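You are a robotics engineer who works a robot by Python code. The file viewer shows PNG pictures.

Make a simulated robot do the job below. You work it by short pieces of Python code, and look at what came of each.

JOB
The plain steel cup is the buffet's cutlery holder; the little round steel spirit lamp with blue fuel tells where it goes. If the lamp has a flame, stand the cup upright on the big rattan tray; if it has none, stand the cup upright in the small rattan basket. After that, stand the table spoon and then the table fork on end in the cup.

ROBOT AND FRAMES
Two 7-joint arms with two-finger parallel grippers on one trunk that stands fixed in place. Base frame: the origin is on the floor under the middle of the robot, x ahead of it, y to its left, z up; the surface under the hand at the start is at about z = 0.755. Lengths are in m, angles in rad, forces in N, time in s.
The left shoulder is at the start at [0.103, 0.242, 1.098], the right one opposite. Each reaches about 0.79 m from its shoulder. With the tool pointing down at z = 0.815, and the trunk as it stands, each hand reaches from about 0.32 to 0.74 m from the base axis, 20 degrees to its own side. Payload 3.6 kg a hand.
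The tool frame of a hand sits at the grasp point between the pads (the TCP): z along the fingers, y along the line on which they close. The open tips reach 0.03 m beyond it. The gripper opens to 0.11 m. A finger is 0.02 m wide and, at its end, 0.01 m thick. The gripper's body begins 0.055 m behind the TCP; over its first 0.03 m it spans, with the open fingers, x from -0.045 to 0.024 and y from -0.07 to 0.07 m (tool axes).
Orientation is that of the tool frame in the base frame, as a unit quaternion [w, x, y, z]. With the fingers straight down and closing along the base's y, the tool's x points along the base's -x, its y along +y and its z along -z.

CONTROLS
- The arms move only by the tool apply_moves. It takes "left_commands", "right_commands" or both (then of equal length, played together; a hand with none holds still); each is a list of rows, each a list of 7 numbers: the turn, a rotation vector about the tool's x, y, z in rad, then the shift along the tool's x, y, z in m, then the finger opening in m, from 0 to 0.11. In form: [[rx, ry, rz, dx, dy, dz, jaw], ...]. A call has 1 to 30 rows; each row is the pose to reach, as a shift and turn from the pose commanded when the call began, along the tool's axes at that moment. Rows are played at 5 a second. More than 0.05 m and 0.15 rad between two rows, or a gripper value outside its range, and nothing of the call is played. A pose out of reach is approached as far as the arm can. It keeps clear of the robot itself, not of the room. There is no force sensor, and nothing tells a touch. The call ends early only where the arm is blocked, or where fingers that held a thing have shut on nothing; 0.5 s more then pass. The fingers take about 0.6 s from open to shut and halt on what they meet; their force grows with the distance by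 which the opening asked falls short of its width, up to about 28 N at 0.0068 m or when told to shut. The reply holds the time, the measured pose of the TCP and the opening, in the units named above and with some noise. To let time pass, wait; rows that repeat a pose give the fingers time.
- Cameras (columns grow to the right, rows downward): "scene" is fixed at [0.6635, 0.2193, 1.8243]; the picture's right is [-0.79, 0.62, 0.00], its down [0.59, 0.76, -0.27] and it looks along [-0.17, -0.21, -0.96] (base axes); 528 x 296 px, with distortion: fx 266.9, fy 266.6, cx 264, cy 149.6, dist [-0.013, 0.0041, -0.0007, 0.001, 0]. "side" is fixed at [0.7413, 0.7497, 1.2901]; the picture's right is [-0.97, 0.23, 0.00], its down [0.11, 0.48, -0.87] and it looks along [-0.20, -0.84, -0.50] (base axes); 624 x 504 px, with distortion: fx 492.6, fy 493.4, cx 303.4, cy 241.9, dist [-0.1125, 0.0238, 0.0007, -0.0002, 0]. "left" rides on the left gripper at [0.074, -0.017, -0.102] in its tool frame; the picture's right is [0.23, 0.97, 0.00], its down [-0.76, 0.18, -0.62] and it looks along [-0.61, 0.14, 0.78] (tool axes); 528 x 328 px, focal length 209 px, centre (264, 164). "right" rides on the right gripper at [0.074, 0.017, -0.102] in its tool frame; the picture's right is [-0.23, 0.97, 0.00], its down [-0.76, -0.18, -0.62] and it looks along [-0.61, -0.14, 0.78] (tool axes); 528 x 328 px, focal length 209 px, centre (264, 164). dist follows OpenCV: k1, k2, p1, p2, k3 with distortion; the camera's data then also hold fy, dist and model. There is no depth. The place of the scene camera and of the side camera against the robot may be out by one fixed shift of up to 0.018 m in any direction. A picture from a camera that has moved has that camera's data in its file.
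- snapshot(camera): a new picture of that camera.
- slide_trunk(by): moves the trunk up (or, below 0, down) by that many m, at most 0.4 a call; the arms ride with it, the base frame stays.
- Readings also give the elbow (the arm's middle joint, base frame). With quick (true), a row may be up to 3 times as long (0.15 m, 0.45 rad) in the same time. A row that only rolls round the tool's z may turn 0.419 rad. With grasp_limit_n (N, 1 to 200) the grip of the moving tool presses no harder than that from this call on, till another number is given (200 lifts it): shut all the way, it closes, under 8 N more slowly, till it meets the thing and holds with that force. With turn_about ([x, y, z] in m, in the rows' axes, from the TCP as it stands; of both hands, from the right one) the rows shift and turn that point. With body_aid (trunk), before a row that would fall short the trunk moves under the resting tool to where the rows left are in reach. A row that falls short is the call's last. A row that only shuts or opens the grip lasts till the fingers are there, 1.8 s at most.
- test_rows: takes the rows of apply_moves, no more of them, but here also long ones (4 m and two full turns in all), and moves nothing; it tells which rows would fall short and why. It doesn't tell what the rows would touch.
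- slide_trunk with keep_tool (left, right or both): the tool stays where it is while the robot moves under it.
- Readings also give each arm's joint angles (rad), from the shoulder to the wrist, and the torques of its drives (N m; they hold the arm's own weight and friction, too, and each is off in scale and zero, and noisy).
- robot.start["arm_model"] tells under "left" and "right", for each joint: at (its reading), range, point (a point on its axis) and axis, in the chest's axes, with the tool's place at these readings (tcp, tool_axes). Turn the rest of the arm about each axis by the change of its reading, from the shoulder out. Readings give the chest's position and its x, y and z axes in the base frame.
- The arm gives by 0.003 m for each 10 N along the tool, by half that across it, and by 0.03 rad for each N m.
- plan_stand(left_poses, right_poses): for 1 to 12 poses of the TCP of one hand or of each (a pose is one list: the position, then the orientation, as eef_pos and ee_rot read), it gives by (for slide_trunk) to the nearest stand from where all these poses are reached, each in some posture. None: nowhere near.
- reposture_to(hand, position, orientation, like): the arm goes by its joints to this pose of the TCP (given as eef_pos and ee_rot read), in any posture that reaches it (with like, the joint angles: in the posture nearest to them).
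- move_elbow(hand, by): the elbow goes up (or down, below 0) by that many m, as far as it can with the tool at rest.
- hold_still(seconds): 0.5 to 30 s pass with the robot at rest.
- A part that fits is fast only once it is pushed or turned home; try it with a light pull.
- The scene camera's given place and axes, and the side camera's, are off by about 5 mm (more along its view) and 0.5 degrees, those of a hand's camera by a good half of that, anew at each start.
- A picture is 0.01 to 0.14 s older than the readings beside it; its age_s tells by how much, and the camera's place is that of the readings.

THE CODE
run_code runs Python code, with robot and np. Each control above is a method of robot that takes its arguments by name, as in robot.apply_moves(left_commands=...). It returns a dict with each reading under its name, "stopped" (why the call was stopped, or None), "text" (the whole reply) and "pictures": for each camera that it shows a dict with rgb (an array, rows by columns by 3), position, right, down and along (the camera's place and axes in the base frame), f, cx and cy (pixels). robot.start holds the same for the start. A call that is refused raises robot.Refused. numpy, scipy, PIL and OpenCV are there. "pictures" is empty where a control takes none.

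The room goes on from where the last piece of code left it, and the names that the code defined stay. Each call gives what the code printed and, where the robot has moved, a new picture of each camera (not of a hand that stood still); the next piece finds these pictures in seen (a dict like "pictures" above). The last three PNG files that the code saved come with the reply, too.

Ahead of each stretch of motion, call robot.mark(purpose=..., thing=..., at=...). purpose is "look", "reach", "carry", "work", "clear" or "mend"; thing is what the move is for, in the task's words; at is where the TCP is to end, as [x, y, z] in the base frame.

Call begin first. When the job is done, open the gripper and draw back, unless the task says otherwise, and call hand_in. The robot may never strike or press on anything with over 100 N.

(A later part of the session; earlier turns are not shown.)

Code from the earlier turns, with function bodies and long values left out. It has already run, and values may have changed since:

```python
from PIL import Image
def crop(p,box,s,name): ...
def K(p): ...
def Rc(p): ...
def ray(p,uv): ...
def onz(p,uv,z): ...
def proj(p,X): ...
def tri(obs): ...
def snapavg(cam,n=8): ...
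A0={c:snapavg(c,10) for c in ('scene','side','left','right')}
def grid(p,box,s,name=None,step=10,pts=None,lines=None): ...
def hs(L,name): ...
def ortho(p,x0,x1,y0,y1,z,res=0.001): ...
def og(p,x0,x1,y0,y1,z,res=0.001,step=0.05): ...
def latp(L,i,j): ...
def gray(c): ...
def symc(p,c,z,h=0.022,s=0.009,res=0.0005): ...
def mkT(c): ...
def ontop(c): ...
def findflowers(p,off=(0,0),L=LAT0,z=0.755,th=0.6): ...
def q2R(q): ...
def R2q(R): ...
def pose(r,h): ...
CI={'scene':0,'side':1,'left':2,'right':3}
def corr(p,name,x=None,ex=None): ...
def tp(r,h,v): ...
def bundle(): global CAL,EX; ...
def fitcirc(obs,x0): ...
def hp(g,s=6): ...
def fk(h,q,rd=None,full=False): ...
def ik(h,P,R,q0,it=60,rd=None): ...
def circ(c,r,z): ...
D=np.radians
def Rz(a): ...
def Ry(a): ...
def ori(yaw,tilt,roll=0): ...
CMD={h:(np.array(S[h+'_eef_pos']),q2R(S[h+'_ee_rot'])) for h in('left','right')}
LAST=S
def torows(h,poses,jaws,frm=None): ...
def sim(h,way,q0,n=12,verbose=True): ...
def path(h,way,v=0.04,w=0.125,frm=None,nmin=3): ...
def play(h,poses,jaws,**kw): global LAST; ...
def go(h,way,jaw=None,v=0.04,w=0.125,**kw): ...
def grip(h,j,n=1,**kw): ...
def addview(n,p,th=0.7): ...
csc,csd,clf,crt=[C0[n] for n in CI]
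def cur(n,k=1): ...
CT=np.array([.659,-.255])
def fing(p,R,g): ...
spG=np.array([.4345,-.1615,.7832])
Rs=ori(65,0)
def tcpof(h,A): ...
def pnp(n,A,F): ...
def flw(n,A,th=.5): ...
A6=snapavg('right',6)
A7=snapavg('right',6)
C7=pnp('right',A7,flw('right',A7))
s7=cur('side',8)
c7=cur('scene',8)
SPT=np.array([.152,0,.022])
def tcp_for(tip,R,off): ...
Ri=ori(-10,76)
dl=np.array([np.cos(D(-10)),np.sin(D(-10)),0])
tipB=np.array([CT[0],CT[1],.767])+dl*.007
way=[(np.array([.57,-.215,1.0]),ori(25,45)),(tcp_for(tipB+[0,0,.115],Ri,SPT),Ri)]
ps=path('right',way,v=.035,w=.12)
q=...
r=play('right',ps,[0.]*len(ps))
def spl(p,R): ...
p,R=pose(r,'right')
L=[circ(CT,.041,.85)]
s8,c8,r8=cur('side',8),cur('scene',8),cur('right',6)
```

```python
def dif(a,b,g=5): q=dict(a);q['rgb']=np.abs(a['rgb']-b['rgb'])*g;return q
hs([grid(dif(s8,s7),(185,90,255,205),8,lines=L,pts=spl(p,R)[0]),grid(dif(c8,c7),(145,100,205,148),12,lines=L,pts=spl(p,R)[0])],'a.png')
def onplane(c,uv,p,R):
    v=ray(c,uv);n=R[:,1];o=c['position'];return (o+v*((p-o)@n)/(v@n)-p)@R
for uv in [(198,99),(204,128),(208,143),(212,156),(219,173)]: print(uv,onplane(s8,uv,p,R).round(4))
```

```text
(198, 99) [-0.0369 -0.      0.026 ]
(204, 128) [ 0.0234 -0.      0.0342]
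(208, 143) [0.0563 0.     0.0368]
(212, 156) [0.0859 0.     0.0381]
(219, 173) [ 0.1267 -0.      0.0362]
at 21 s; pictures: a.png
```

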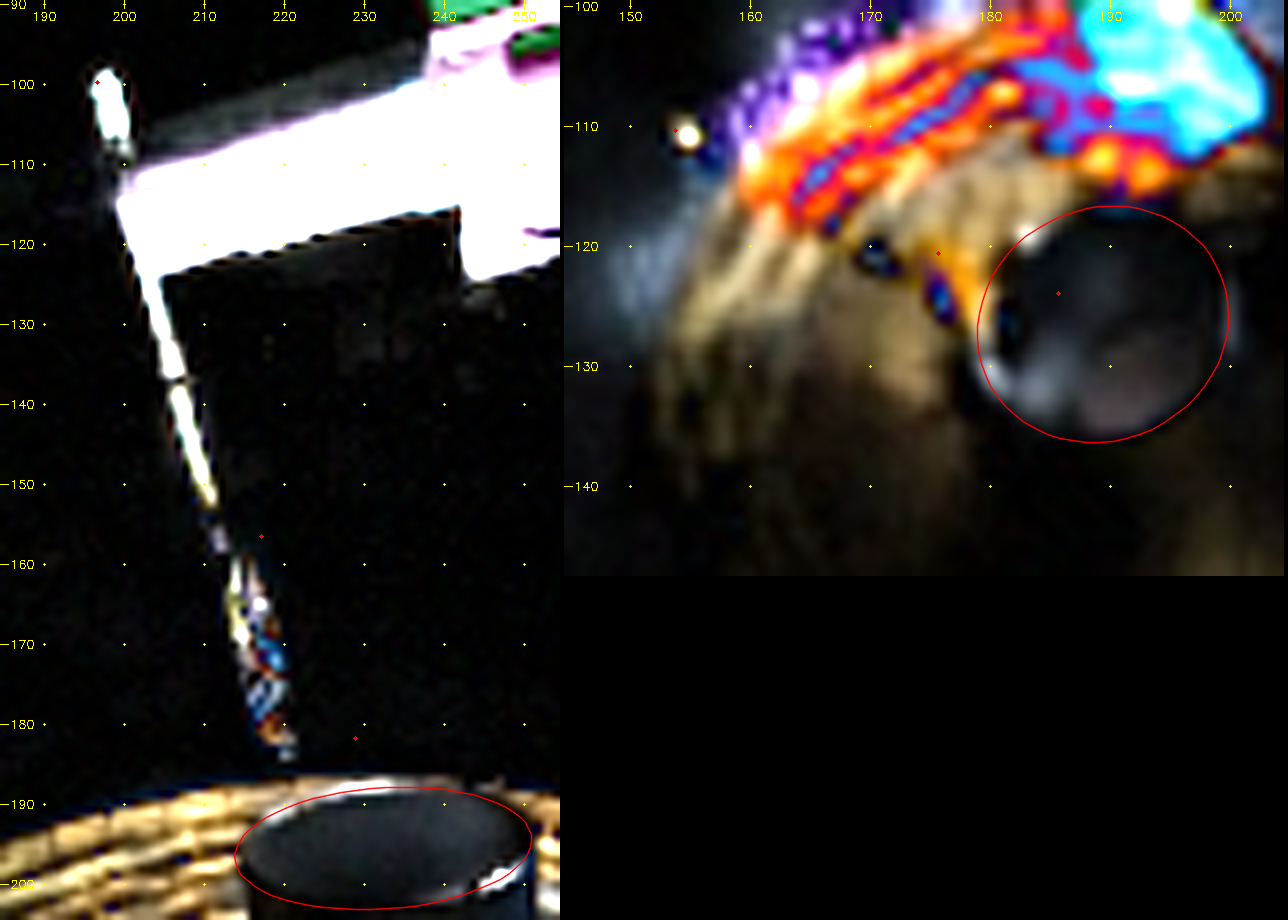

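```python
SPT=onplane(s8,(220.7,184),p,R);print(SPT,proj(c8,p+R@SPT))
Ri=ori(-10,71);tipB=np.array([CT[0],CT[1],.7645])+dl*.008
robot.mark(purpose='carry',thing='table spoon',at=tcp_for(tipB,Ri,SPT).tolist())
r=go('right',[(tcp_for(tipB-dl*.004+[0,0,.09],Ri,SPT),Ri),(tcp_for(tipB,Ri,SPT),Ri)],v=0.02,w=.06)
p,R=pose(r,'right')
s9,c9,r9=cur('side',8),cur('scene',8),cur('right',6)
pts=[p+R@SPT,p+R@np.array([.056,0,.0368])]
hs([grid(s9,(195,130,295,245),5,lines=L,pts=pts),grid(c9,(160,90,222,148),10,lines=L,pts=pts),grid(r9,(220,0,320,190),3)],'a.png')
```

```text
[ 1.52128951e-01 -4.85988618e-17  4.08571063e-02] [[181.66217484 126.54646164]]
right 8 rows; t 22.8 stopped None pos [ 0.676  -0.258   0.9221] err mm [-1.6  0.3  0.5] rot err [ 0.    -0.006  0.001] gap 0.0127 
 q [1.321, 0.819, -1.306, 1.834, 0.4, -1.379, 1.833] tau [13.77, 2.07, 6.14, 1.23, -0.52, 0.07, -0.11] elbow [0.3168, -0.4512, 0.9952] chest [0.0849, -0.0015, 1.1036]
at 23 s; pictures: scene, right, side, a.png
```

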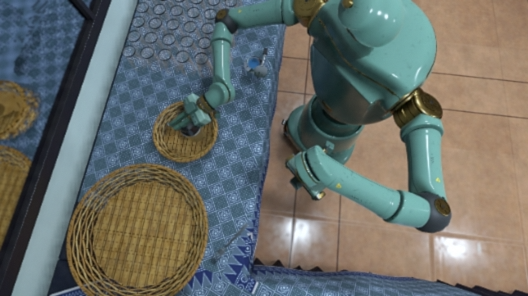

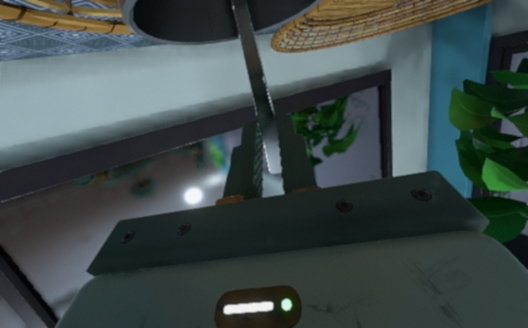

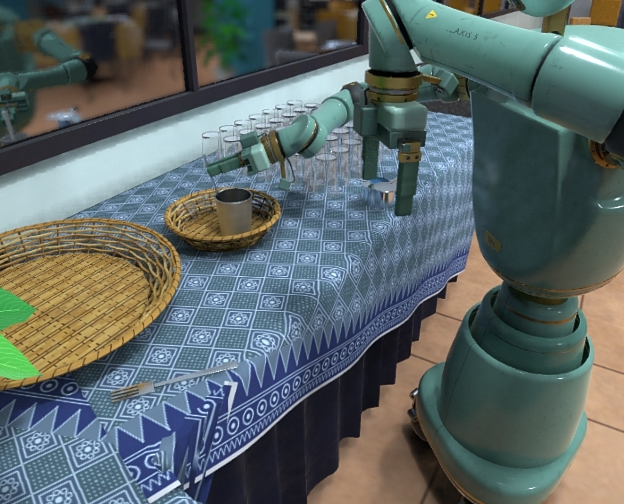

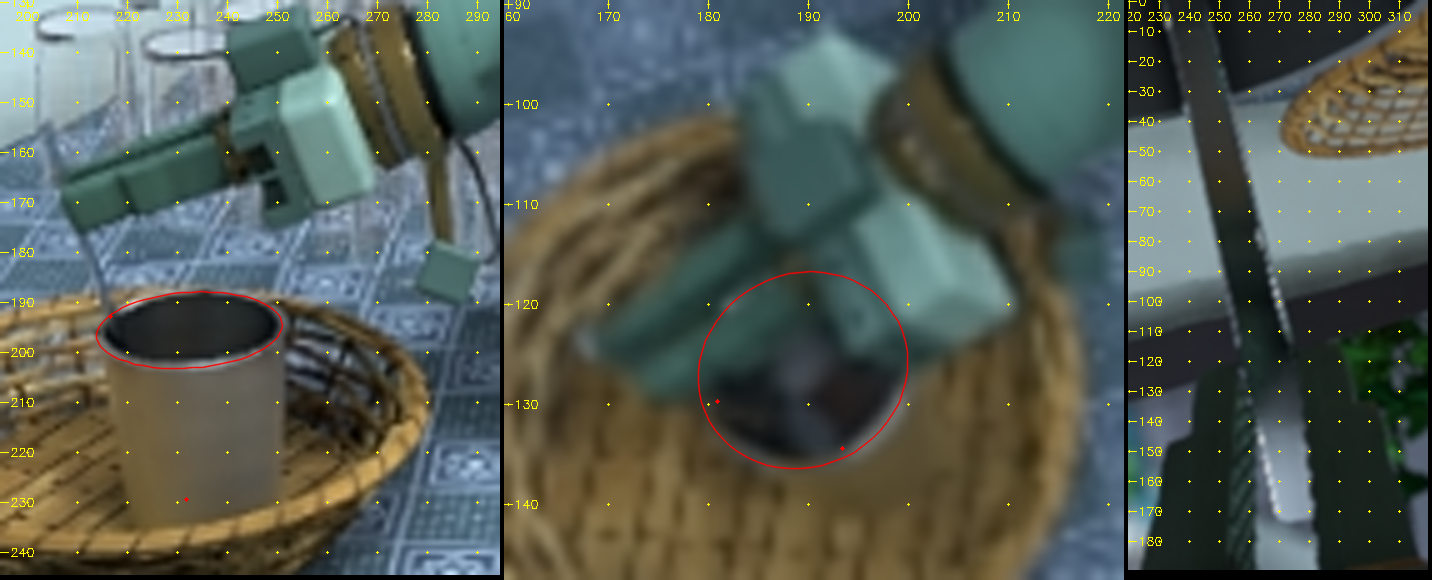

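```python
park=np.array([.53,-.38,1.06])
robot.mark(purpose='clear',thing='table spoon',at=park.tolist())
r=grip('right',0.045)
p0=CMD['right'][0]
r=go('right',[(p0-Ri[:,2]*.06+[0,0,.01],Ri),(park,ori(-10,50))],v=0.035)
s10,c10=cur('side',10),cur('scene',10)
hs([grid(s10,(175,130,275,245),6,lines=L),grid(c10,(155,100,212,148),11,lines=L)],'a.png')
```

```text
right 1 rows; t 23.6 stopped None pos [ 0.6756 -0.2578  0.9219] err mm [-2.   0.5  0.3] rot err [ 0.003 -0.001  0.002] gap 0.0445 
 q [1.321, 0.819, -1.304, 1.836, 0.408, -1.382, 1.831] tau [15.4, 2.14, 6.95, 1.19, -0.8, -0.24, -0.05] elbow [0.3168, -0.4512, 0.9952] chest [0.085, -0.0015, 1.1035]
right 10 rows; t 26.0 stopped None pos [ 0.5279 -0.38    1.0607] err mm [-2.1  0.   0.7] rot err [ 0.004 -0.002  0.004] gap 0.0445 
 q [1.541, 1.391, -0.962, 2.241, 1.52, -1.656, 1.491] tau [9.03, 2.25, 6.62, -1.72, -0.65, 0.01, -0.01] elbow [0.1864, -0.544, 1.0919] chest [0.0844, 0.0002, 1.1015]
at 26 s; pictures: scene, right, side, a.png
```

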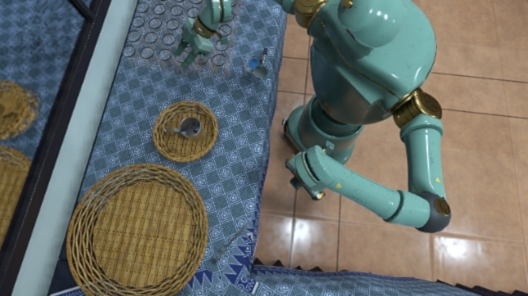

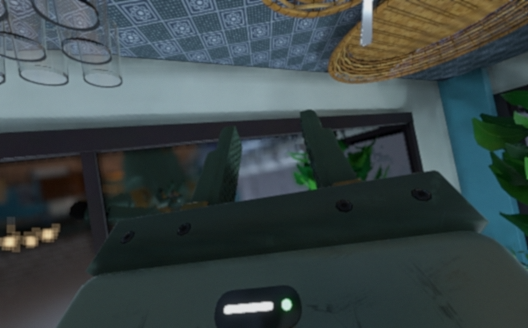

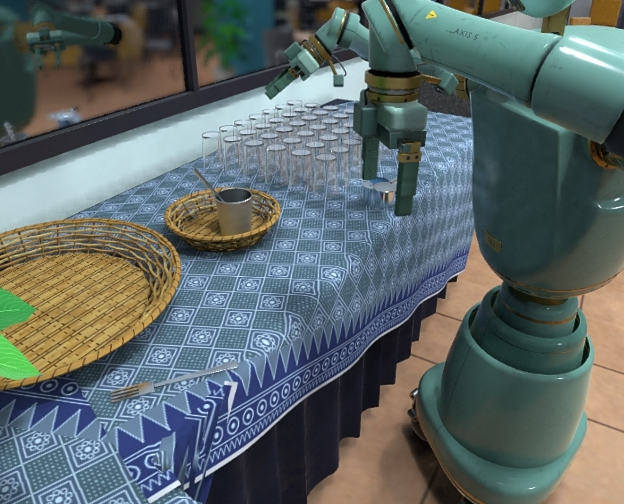

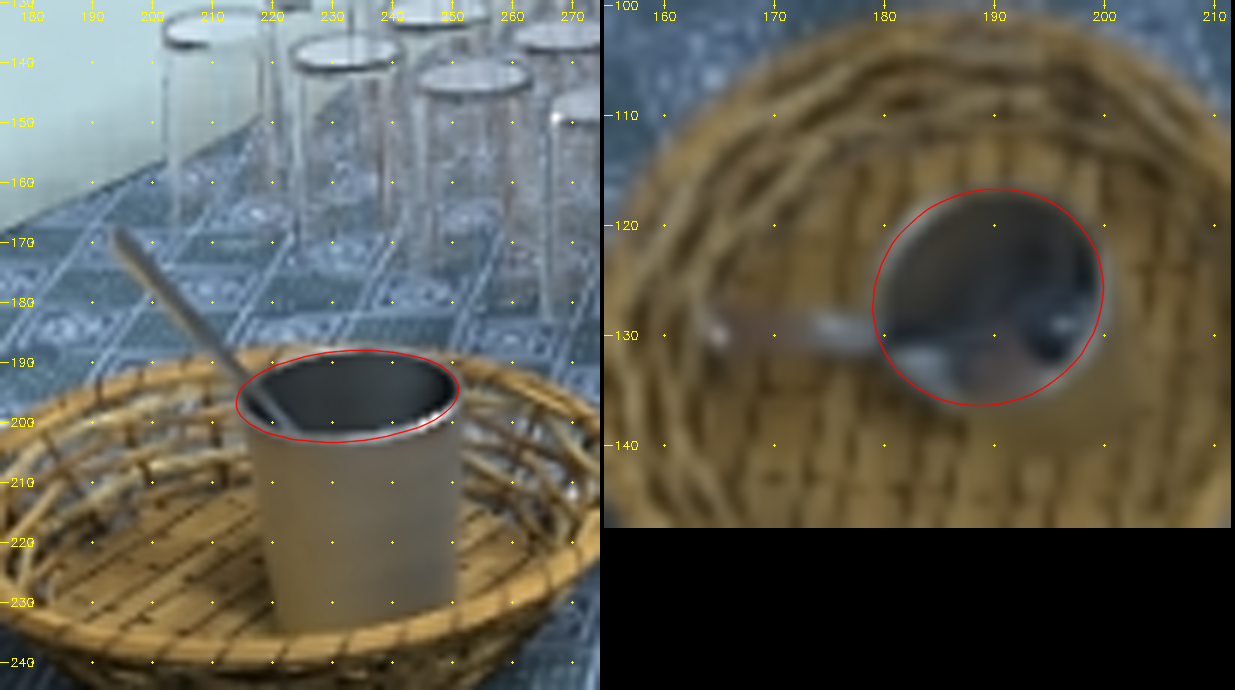

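```python
r10=cur('right',6)
E,e=tri([(s10,(193.5,168)),(c10,(164,129.5)),(r10,(367,45))]);print(E,e,E[:2]-CT)
print('lean',np.degrees(np.arctan2(np.linalg.norm(E[:2]-CT)-.039,E[2]-.851)),'az',np.degrees(np.arctan2(*(E[:2]-CT)[::-1])))
C0={n:corr(A0[n],n,ex=EX[CI[n]]) for n in CI};csc,csd,clf,crt=[C0[n] for n in CI]
fE=tri([(csc,(246.3,224)),(csd,(237,363.7)),(clf,(236.5,151)),(crt,(469,93))])[0]
fT=tri([(csc,(211,262.5)),(csd,(110.5,396.5)),(crt,(456,158))])[0]
dF=(fT-fE)*[1,1,0];print(fE,fT,np.linalg.norm(dF));dF/=np.linalg.norm(dF);yawF=np.degrees(np.arctan2(dF[1],dF[0]));print(yawF)
grid(s10,(100,340,260,415),7,'a.png',pts=[fE,fT])
for tilt in (8,12,15,20):
  for g in (.025,.035):
    Rf=ori(yawF,tilt,180);c=fE+dF*g;c[2]=.755
    G=tcp_for(c,Rf,np.array([-.01,0,.03]))
    way=[([.6,.175,.95],ori(yawF/2,tilt/2,90)),(G-Rf[:,2]*.05,Rf),(G,Rf)]
    q=sim('left',way,LAST['left_joint angles'],verbose=False)
    print(tilt,g,G.round(3),q.round(2),robot.test_rows(left_commands=torows('left',way,[.11]*3))['text'])
```

```text
[ 0.73750669 -0.26908842  0.91736638] [array([-0.3, -0.2]), array([0.2, 0. ]), array([-0.2, -0.1])] [ 0.07850669 -0.01408842]
lean 31.557348068828674 az -10.173724673878082
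[0.70739785 0.17109555 0.75378826] [0.89772622 0.201093   0.75698177] 0.1926778053761456
8.956649972423387
8 0.025 [0.738 0.176 0.786] [ 1.57 -0.08 -0.51  0.1   0.85 -1.5  -2.4 ] left hand would fall short: row 2, 3 (row 2: the arm is stretched; short by 0.008 m and 0.052 rad; the last pose is in reach with the trunk moved by -0.15 m; with body_aid the robot looks for a place from which the rows are in reach)
8 0.035 [0.748 0.177 0.786] [ 1.57 -0.08 -0.52  0.09  0.84 -1.48 -2.41] left hand would fall short: row 2, 3 (row 2: the arm is stretched; short by 0.02 m and 0.157 rad; the last pose is in reach with the trunk moved by -0.15 m; with body_aid the robot looks for a place from which the rows are in reach)
12 0.025 [0.736 0.176 0.786] [ 1.56 -0.08 -0.79  0.11  1.08 -1.42 -2.4 ] left hand would fall short: row 3 (row 3: the arm is stretched; short by 0.013 m and 0.0 rad; the last pose is in reach with the trunk moved by -0.1 m; with body_aid the robot looks for a place from which the rows are in reach)
12 0.035 [0.745 0.177 0.786] [ 1.56 -0.08 -0.61  0.1   0.89 -1.41 -2.41] left hand would fall short: row 3 (row 3: the arm is stretched; short by 0.038 m and 0.0 rad; the last pose is in reach with the trunk moved by -0.15 m; with body_aid the robot looks for a place from which the rows are in reach)
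15 0.025 [0.734 0.175 0.787] [ 1.49  0.02 -0.95  0.37  1.21 -1.47 -2.26] every row is in reach
15 0.035 [0.744 0.177 0.787] [ 1.57 -0.09 -0.86  0.09  1.1  -1.34 -2.42] left hand would fall short: row 3 (row 3: the arm is stretched; short by 0.011 m and 0.0 rad; the last pose is in reach with the trunk moved by -0.1 m; with body_aid the robot looks for a place from which the rows are in reach)
20 0.025 [0.731 0.175 0.787] [ 1.4   0.15 -1.    0.69  1.17 -1.5  -2.08] every row is in reach
20 0.035 [0.741 0.176 0.787] [ 1.44  0.09 -1.    0.54  1.16 -1.43 -2.17] every row is in reach
at 26 s; pictures: scene, side, a.png
```

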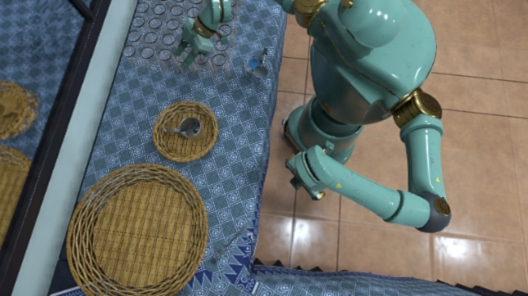

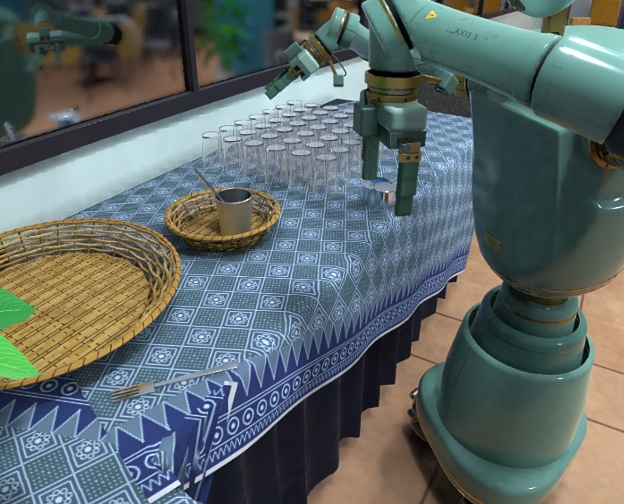

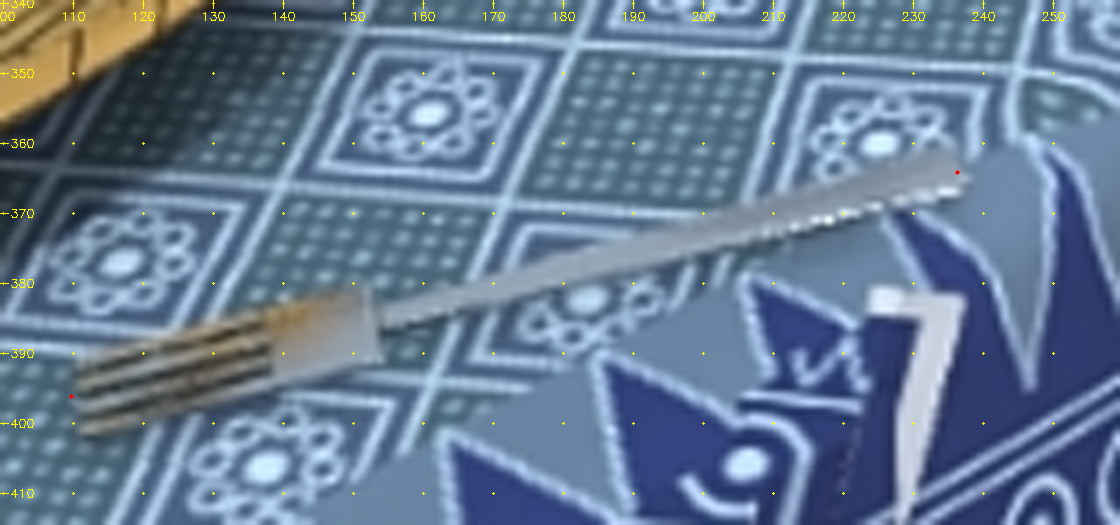

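```python
for g in (.035,.055,.075):
  for tilt in (0,5,10,15,20,25,30,35):
    Rf=ori(yawF,tilt,180);c=fE+dF*g;c[2]=.755
    G=tcp_for(c,Rf,np.array([-.01 if tilt>0 else 0,0,.03]))
    r_=robot.plan_stand(left_poses=[[*map(float,G),*map(float,R2q(Rf))]])
    print(g,tilt,r_['text'].replace('\n',' '))
hs([grid(A6,(215,0,315,190),4),grid(A7,(215,0,315,190),4),grid(r8,(215,0,315,190),4)],'a.png')
```

```text
0.035 0 by: -0.2
0.035 5 by: -0.2
0.035 10 by: -0.2
0.035 15 by: -0.2
0.035 20 by: -0.2
0.035 25 by: -0.2
0.035 30 by: -0.2
0.035 35 by: -0.2
0.055 0 by: None
0.055 5 by: -0.2
0.055 10 by: -0.2
0.055 15 by: -0.2
0.055 20 by: -0.2
0.055 25 by: -0.2
0.055 30 by: -0.2
0.055 35 by: -0.2
0.075 0 by: None
0.075 5 by: None
0.075 10 by: -0.2
0.075 15 by: -0.2
0.075 20 by: -0.2
0.075 25 by: -0.2
0.075 30 by: -0.2
0.075 35 by: -0.2
at 26 s; pictures: scene, side, a.png
```

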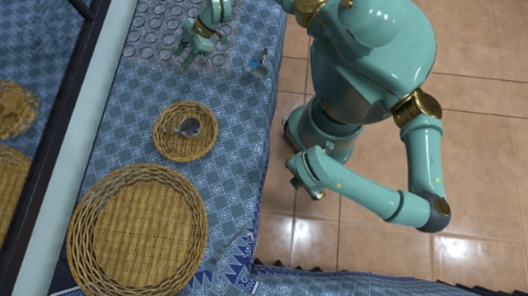

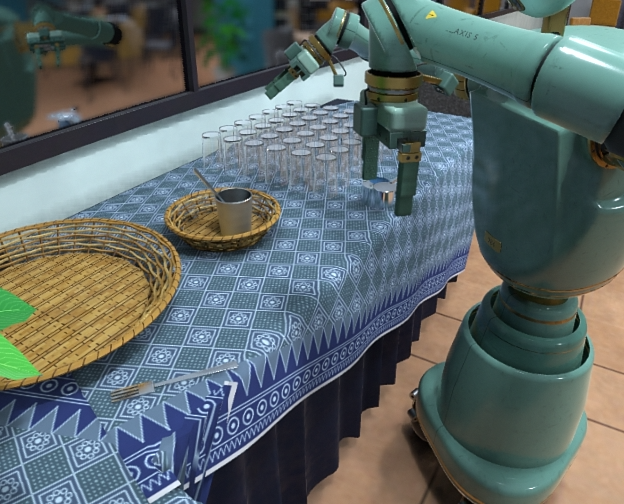

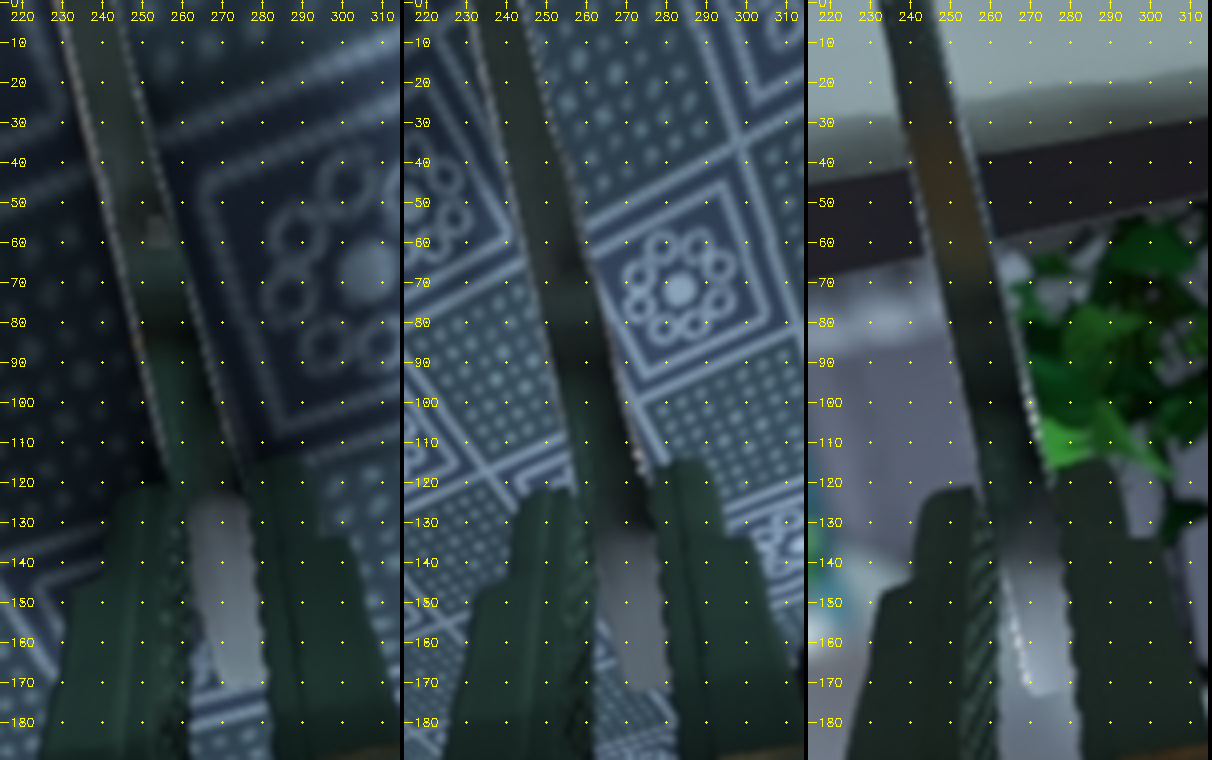

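```python
TF=35;gF=.066
Rf=ori(yawF,TF,180);cF=fE+dF*gF;cF[2]=.755
COR=np.array([-.01,0,.03])
fG=tcp_for(cF,Rf,COR)
FKT=(np.array([*fT[:2],.760])-fG)@Rf;print(fG,FKT)
Rk=ori(-58,64);dk=np.array([np.cos(D(122)),np.sin(D(122)),0])
tipF=np.array([*CT,.768])+dk*.024
preF=fG+[-.008,-.001,.04]
way=[(np.array([.63,.178,.96]),ori(yawF/2,TF/2,90)),(preF,Rf)]
rest=[(fG,Rf),(fG+[-.02,0,.10],Rf),(np.array([.68,0,.98]),ori(-25,50,90)),(tcp_for(tipF+[0,0,.11],Rk,FKT),Rk),(tcp_for(tipF,Rk,FKT),Rk)]
sim('left',way+rest,LAST['left_joint angles'])
t=robot.test_rows(left_commands=torows('left',way+rest,[.11]*7))['text'];print(t)
assert t.startswith('every')
robot.mark(purpose='reach',thing='table fork',at=fG.tolist())
r=go('left',way,jaw=.036,w=.145)
```

```text
[0.76368723 0.17996726 0.78531033] [9.66362654e-02 1.33423034e-17 9.85636440e-02]
   [0.63  0.178 0.96 ] q [ 1.56  0.5  -1.04  1.51  1.84 -2.21  0.12] err 0.0000 elb [0.39 0.37 1.04] maxtravel 1.73
   [0.756 0.179 0.825] q [ 1.43  0.27 -1.18  0.93  1.05 -1.34 -1.92] err 0.0000 elb [0.4 0.3 1. ] maxtravel 2.05
   [0.764 0.18  0.785] q [ 1.4   0.2  -1.2   0.75  0.99 -1.18 -2.02] err 0.0001 elb [0.4  0.28 0.99] maxtravel 0.18
   [0.744 0.18  0.885] q [ 1.49  0.34 -1.14  1.1   1.15 -1.54 -1.83] err 0.0002 elb [0.4  0.32 1.02] maxtravel 0.37
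   [0.68 0.   0.98] q [ 1.38  0.18 -0.92  1.49  1.03 -1.55 -0.56] err 0.0000 elb [0.4  0.27 0.99] maxtravel 1.27
   [ 0.622 -0.195  1.008] q [ 1.23 -0.27 -0.69  1.26  0.97 -1.22  0.24] err 0.0000 elb [0.37 0.14 0.96] maxtravel 0.80
   [ 0.622 -0.195  0.898] q [ 1.06 -0.23 -0.76  1.18  0.89 -0.95  0.04] err 0.0001 elb [0.34 0.15 0.91] maxtravel 0.27
every row is in reach
left 23 rows; t 31.5 stopped None pos [0.7548 0.1781 0.8243] err mm [-0.9 -0.9 -1. ] rot err [ 0.001 -0.003  0.001] gap 0.036 
 q [1.433, 0.278, -1.203, 0.939, 1.052, -1.33, -1.908] tau [20.3, -1.24, 5.96, 2.25, -0.31, -0.01, 0.27] elbow [0.3903, 0.3003, 0.9983] chest [0.0846, -0.0008, 1.1034]
at 32 s; pictures: scene, left, side
```

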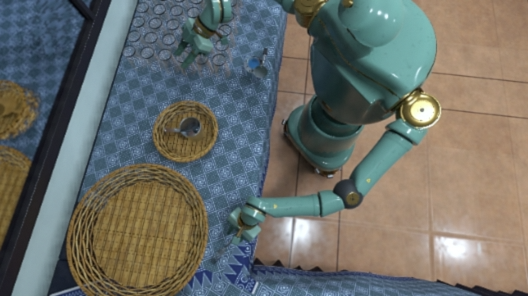

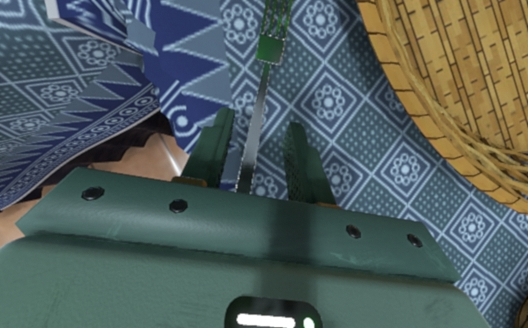

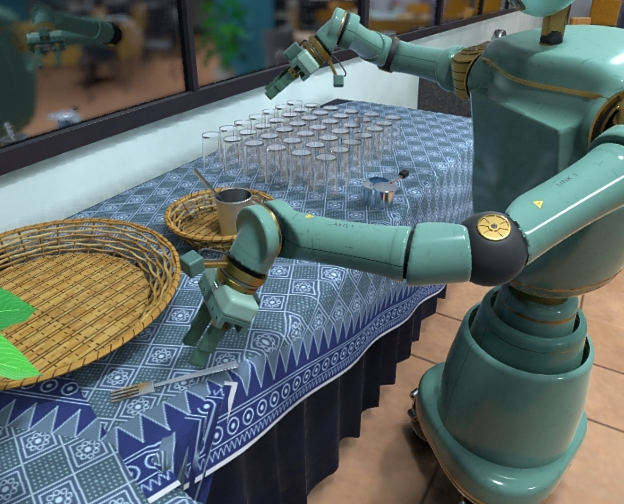

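```python
A11=snapavg('left',10);C11=corr(A11,'left');s11=cur('side',10)
F11=flw('left',A11,.7);print([(f[0],f[1],round(float(f[3]),2),(f[4]*1000).round(1)) for f in F11])
Q11=pnp('left',A11,F11)
p,R=tcpof('left',A11);print(p,fk('left',LAST['left_joint angles'],LAST)[0],CMD['left'][0])
grid(C11,(190,0,340,200),5,'a.png',lines=fing(p,R,.036)+[np.array([fE,fT])+[0,0,.002]],pts=[cF])
hs([grid(s11,(345,140,425,215),8),grid(s11,(160,320,250,395),8,lines=fing(p,R,.036),pts=[cF])],'b.png')
Image.fromarray(og(C11,.70,.90,.13,.25,.757,.00025,.02)).save('c.png')
```

```text
[(1, 1, 0.76, array([-1.7, -1.9])), (2, 1, 0.91, array([-1.5, -1.4])), (3, -1, 0.7, array([-1.4, -0.4])), (3, 0, 0.9, array([-1.4, -0.6])), (4, -1, 0.89, array([-1.3, -0.1]))]
pnp 5 shift mm [ 1.2 -0.4 -0.5] [ 0.0023 -0.0012  0.0005] rms 0.28
[0.75339476 0.17775648 0.82459311] [0.7545914  0.17780152 0.82586317] [0.75568723 0.17896726 0.82531033]
at 32 s; pictures: a.png, b.png, c.png
```

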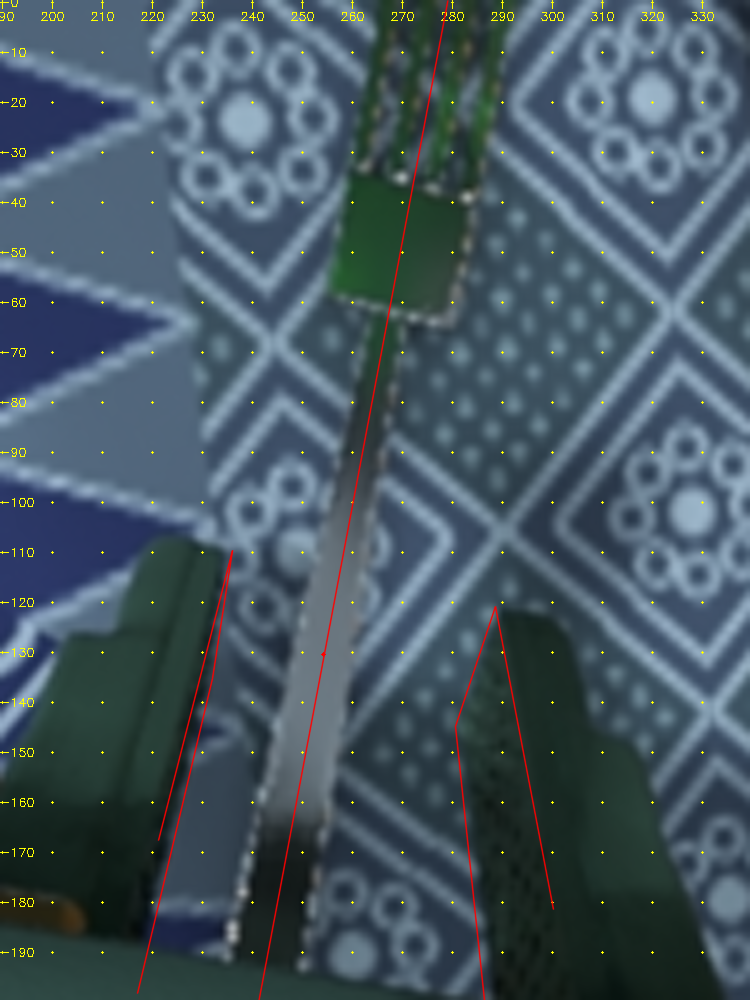

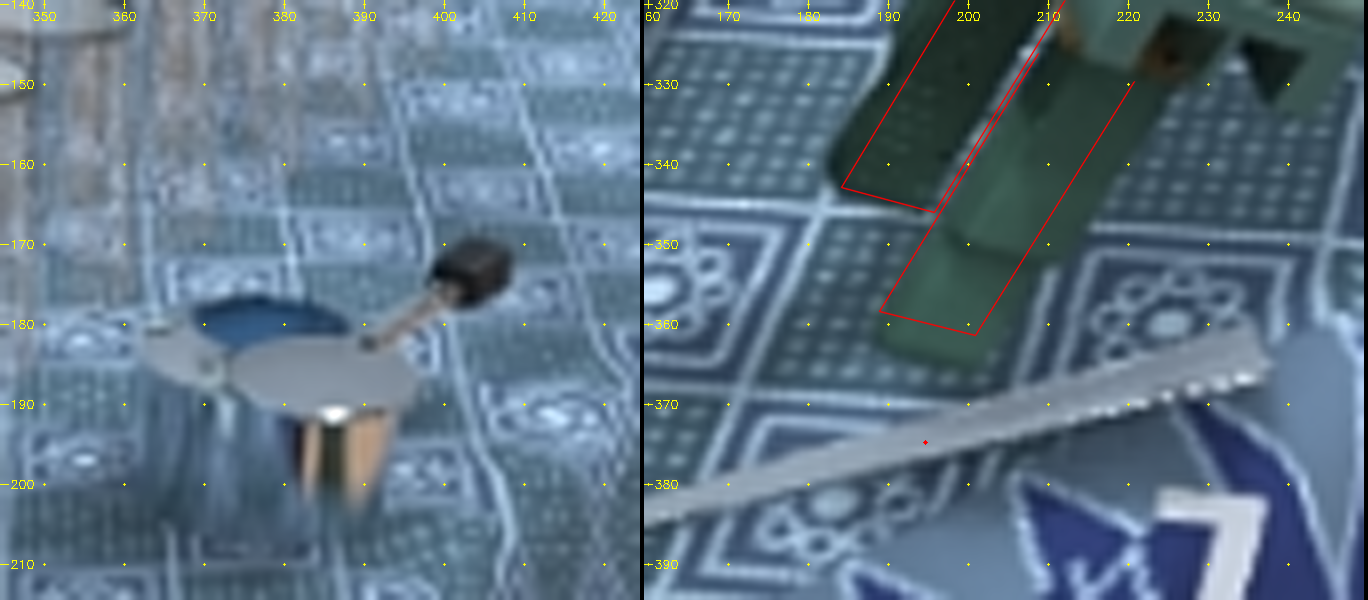

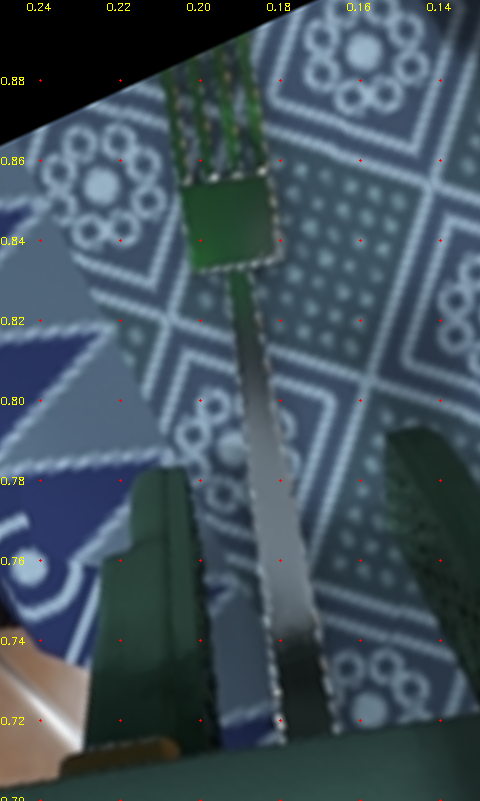

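```python
fG2=fG+[.001,0,-.0018]
robot.mark(purpose='reach',thing='table fork',at=fG2.tolist())
r=go('left',[(fG2,Rf)],v=0.014,jaw=0.03)
r=grip('left',0.0)
A12=snapavg('left',6);s12=cur('side',6)
assert 0.005<r['left_finger_gap']<0.016
robot.mark(purpose='carry',thing='table fork',at=tcp_for(tipF,Rk,FKT).tolist())
r=go('left',[(fG+[-.003,0,.03],Rf),(fG+[-.018,-.008,.09],Rf)],v=0.022)
A13=snapavg('left',6);s13=cur('side',6);p,R=pose(r,'left')
hs([grid(A12,(200,0,330,200),3),grid(A13,(200,0,330,200),3),grid(s13,(90,280,260,400),4,pts=[p+R@FKT])],'a.png')
```

```text
left 5 rows; t 33.1 stopped None pos [0.7628 0.1782 0.7862] err mm [-1.9 -1.8  2.7] rot err [-0.001  0.002 -0.001] gap 0.0291 
 q [1.405, 0.199, -1.22, 0.75, 0.998, -1.171, -2.005] tau [18.52, -1.82, 3.88, 0.88, -0.17, -0.04, 0.23] elbow [0.3962, 0.2771, 0.9867] chest [0.084, -0.0, 1.104]
left 1 rows; t 33.7 stopped None pos [0.7632 0.1785 0.7852] err mm [-1.5 -1.5  1.7] rot err [ 0.    -0.002 -0.003] gap 0.0101 
 q [1.403, 0.204, -1.22, 0.759, 0.997, -1.173, -2.0] tau [18.13, -1.75, 4.25, 2.15, 0.08, -0.01, 0.31] elbow [0.3909, 0.2771, 0.9855] chest [0.084, -0.0001, 1.104]
left 6 rows; t 35.4 stopped None pos [0.7446 0.1724 0.8757] err mm [-1.1  0.4  0.4] rot err [ 0.001 -0.    -0.001] gap 0.0101 
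 q [1.475, 0.318, -1.152, 1.084, 1.129, -1.517, -1.824] tau [21.16, -1.98, 6.53, 1.92, -0.44, 0.03, 0.22] elbow [0.3936, 0.3151, 1.0108] chest [0.0837, -0.0003, 1.1028]
at 35 s; pictures: scene, left, side, a.png
```

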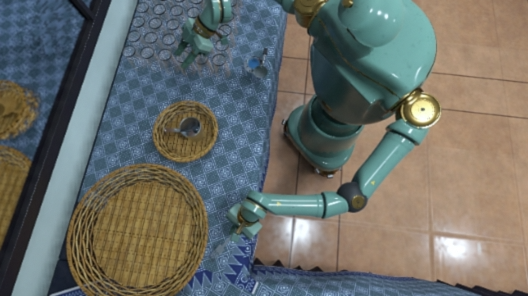

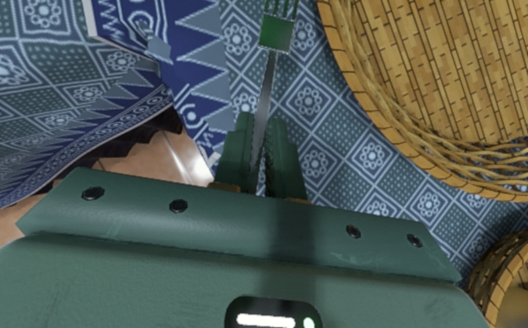

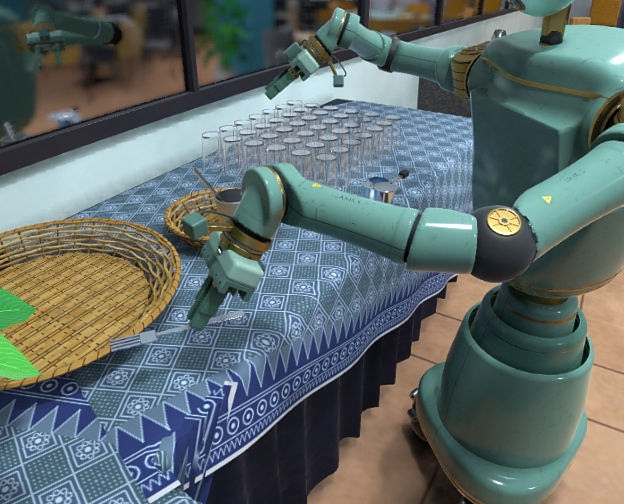

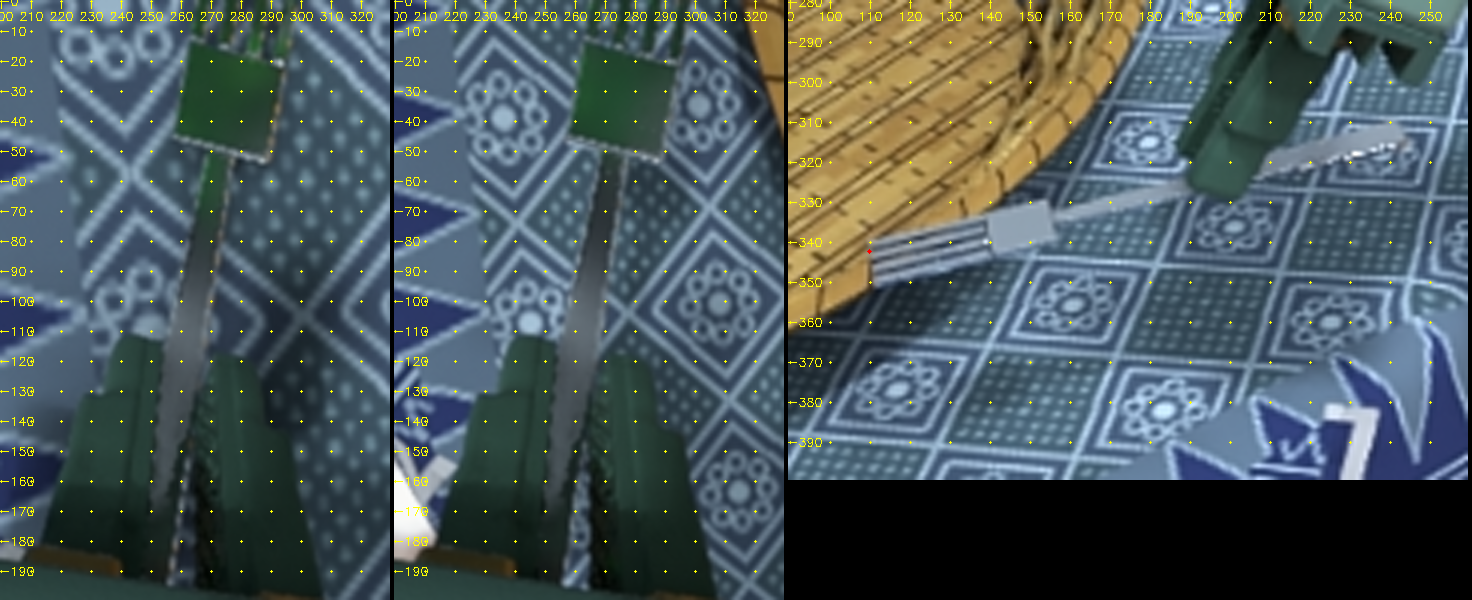

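```python
FKT=onplane(s13,(110,344.5),p,R);FKE=onplane(s13,(244,312.8),p,R);print(FKT,FKE,np.linalg.norm(FKT-FKE))
above=tcp_for(np.array([*CT,.878])+dk*.022,Rk,FKT)
way=[(np.array([.685,.01,.985]),ori(-25,50,85)),(above,Rk)]
ps=path('left',way,v=.03,w=.13)
spn=np.linspace([.697,-.262,.85],E,10);mind=1
for p_,R_ in ps:
    fk_=np.linspace(p_+R_@FKT,p_+R_@FKE,20);dd=np.linalg.norm(fk_[:,None]-spn[None],axis=2).min();mind=min(mind,dd)
    print(p_.round(3),'tip',fk_[0].round(3),'spoon %.3f'%dd)
t=robot.test_rows(left_commands=torows('left',ps+[(tcp_for(tipF,Rk,FKT),Rk)],[0]*(len(ps)+1)))['text'];print(t)
assert t.startswith('every') and mind>.035 and min((p_+R_@FKT)[2] for p_,R_ in ps[-8:])>.868
robot.mark(purpose='carry',thing='table fork',at=tcp_for(tipF,Rk,FKT).tolist())
r=play('left',ps,[0.]*len(ps))
p,R=pose(r,'left');s14,c14,l14=cur('side',8),cur('scene',8),cur('left',6);pts=[p+R@FKT,p+R@FKE]
hs([grid(s14,(175,90,295,245),5,lines=L,pts=pts),grid(c14,(160,100,222,158),10,lines=L,pts=pts),grid(l14,(200,0,330,200),3)],'a.png')
```

```text
[ 9.50349753e-02 -5.87768845e-17  1.01945798e-01] [-6.38989744e-02  1.03420525e-16 -8.52017038e-03] 0.19355291407723368
[0.743 0.166 0.882] tip [0.877 0.19  0.852] spoon 0.416
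[0.738 0.153 0.895] tip [0.87  0.182 0.863] spoon 0.397
[0.732 0.139 0.909] tip [0.863 0.173 0.875] spoon 0.378
[0.726 0.124 0.923] tip [0.854 0.163 0.885] spoon 0.359
[0.72  0.108 0.935] tip [0.846 0.152 0.893] spoon 0.341
[0.715 0.093 0.947] tip [0.837 0.14  0.9  ] spoon 0.324
[0.709 0.077 0.958] tip [0.828 0.127 0.906] spoon 0.307
[0.703 0.06  0.967] tip [0.819 0.113 0.91 ] spoon 0.291
[0.697 0.043 0.975] tip [0.809 0.098 0.913] spoon 0.276
[0.691 0.026 0.981] tip [0.8   0.081 0.914] spoon 0.262
[0.684 0.008 0.985] tip [0.79  0.063 0.912] spoon 0.249
[ 0.678 -0.01   0.989] tip [0.777 0.04  0.904] spoon 0.238
[ 0.672 -0.028  0.993] tip [0.763 0.015 0.896] spoon 0.229
[ 0.666 -0.047  0.996] tip [ 0.749 -0.012  0.89 ] spoon 0.216
[ 0.66  -0.067  0.999] tip [ 0.735 -0.04   0.885] spoon 0.201
[ 0.653 -0.087  1.001] tip [ 0.72 -0.07  0.88] spoon 0.183
[ 0.647 -0.108  1.004] tip [ 0.705 -0.101  0.877] spoon 0.159
[ 0.64  -0.129  1.006] tip [ 0.69  -0.134  0.876] spoon 0.131
[ 0.634 -0.15   1.007] tip [ 0.676 -0.167  0.875] spoon 0.100
[ 0.627 -0.172  1.008] tip [ 0.661 -0.202  0.876] spoon 0.075
[ 0.623 -0.187  1.008] tip [ 0.652 -0.225  0.877] spoon 0.064
[ 0.621 -0.194  1.008] tip [ 0.647 -0.236  0.878] spoon 0.063
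every row is in reach
left 22 rows; t 40.2 stopped None pos [ 0.62   -0.196   1.0081] err mm [-0.9 -2.  -0. ] rot err [ 0.001 -0.003 -0.001] gap 0.0101 
 q [1.258, -0.222, -0.757, 1.283, 0.993, -1.185, 0.288] tau [17.94, -6.11, 4.33, 4.58, 0.11, 0.61, 0.21] elbow [0.369, 0.1554, 0.9645] chest [0.0836, -0.0003, 1.1026]
at 40 s; pictures: scene, left, side, a.png
```

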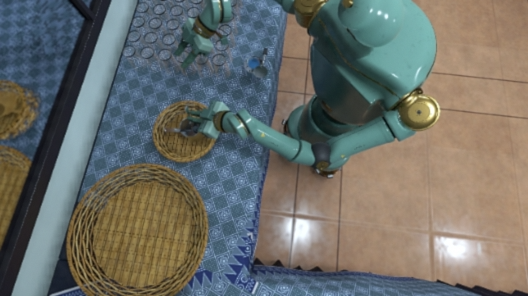

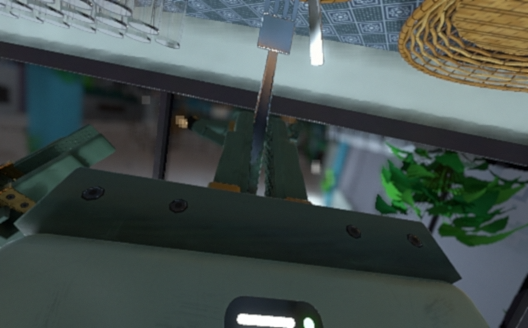

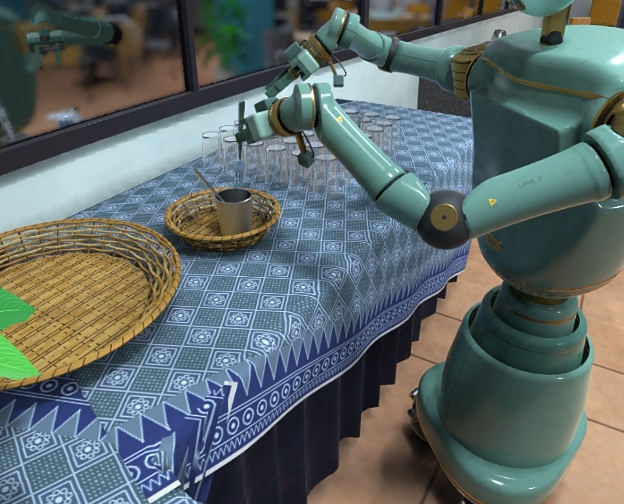

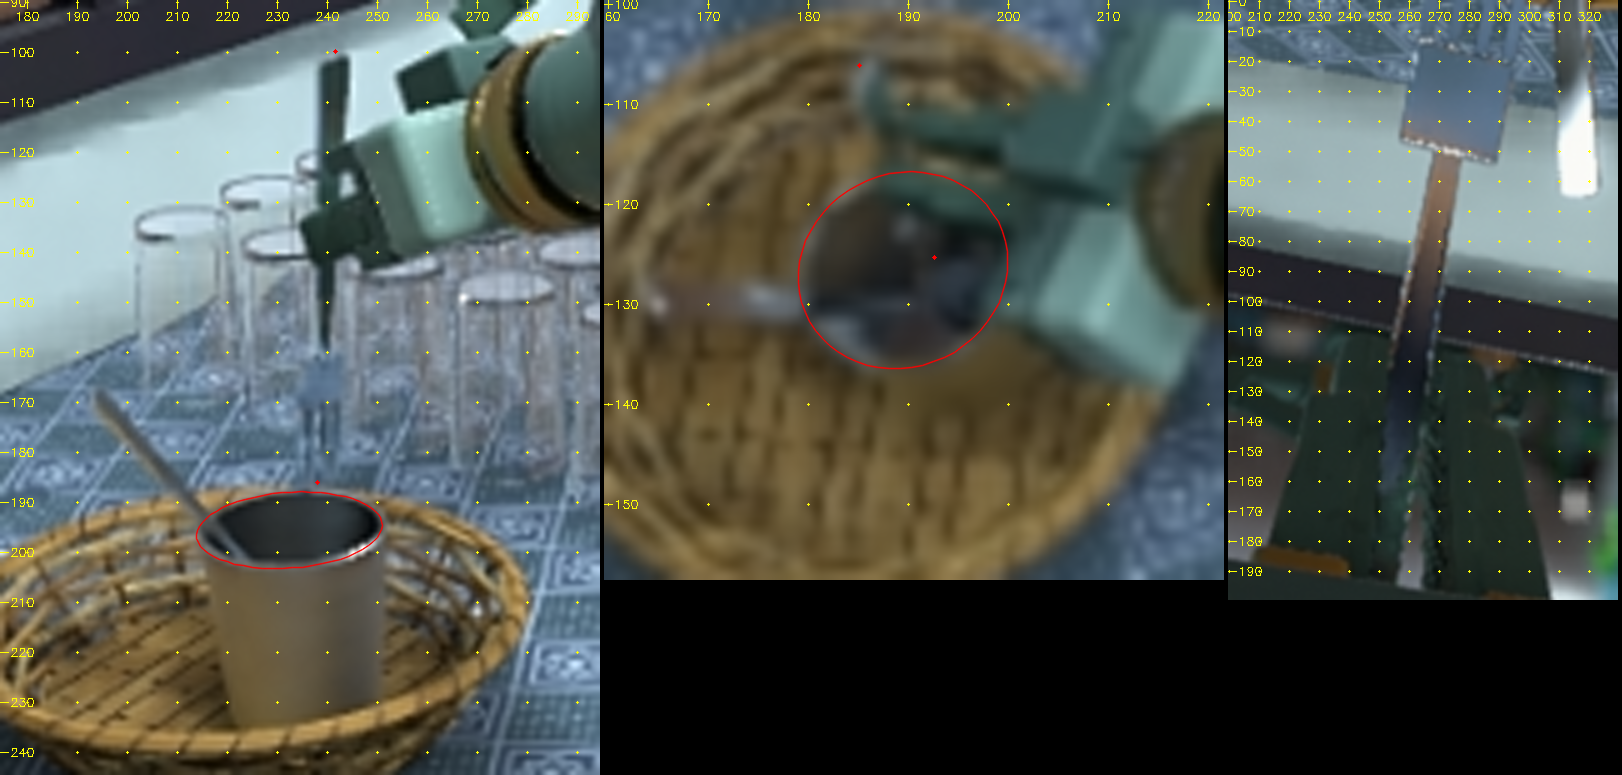

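```python
tipF=np.array([*CT,.768])+dk*.025+[.001,0,0]
robot.mark(purpose='carry',thing='table fork',at=tcp_for(tipF,Rk,FKT).tolist())
r=go('left',[(tcp_for(tipF,Rk,FKT),Rk)],v=0.016)
p,R=pose(r,'left');s15,c15,l15=cur('side',8),cur('scene',8),cur('left',6);pts=[p+R@FKT,p+R@FKE,E]
hs([grid(s15,(175,120,295,255),5,lines=L,pts=pts),grid(c15,(160,100,222,158),8,lines=L,pts=pts),grid(l15,(180,0,370,200),3,lines=L,step=20)],'a.png')
```

```text
left 9 rows; t 42.3 stopped None pos [ 0.619  -0.1924  0.8977] err mm [-1.3 -1.  -0.4] rot err [-0.004  0.003 -0.   ] gap 0.0101 
 q [1.079, -0.18, -0.829, 1.213, 0.906, -0.923, 0.099] tau [17.03, -7.48, 4.01, 4.94, 0.01, 0.57, 0.24] elbow [0.3436, 0.1636, 0.9143] chest [0.0838, -0.0004, 1.1025]
at 42 s; pictures: scene, left, side, a.png
```

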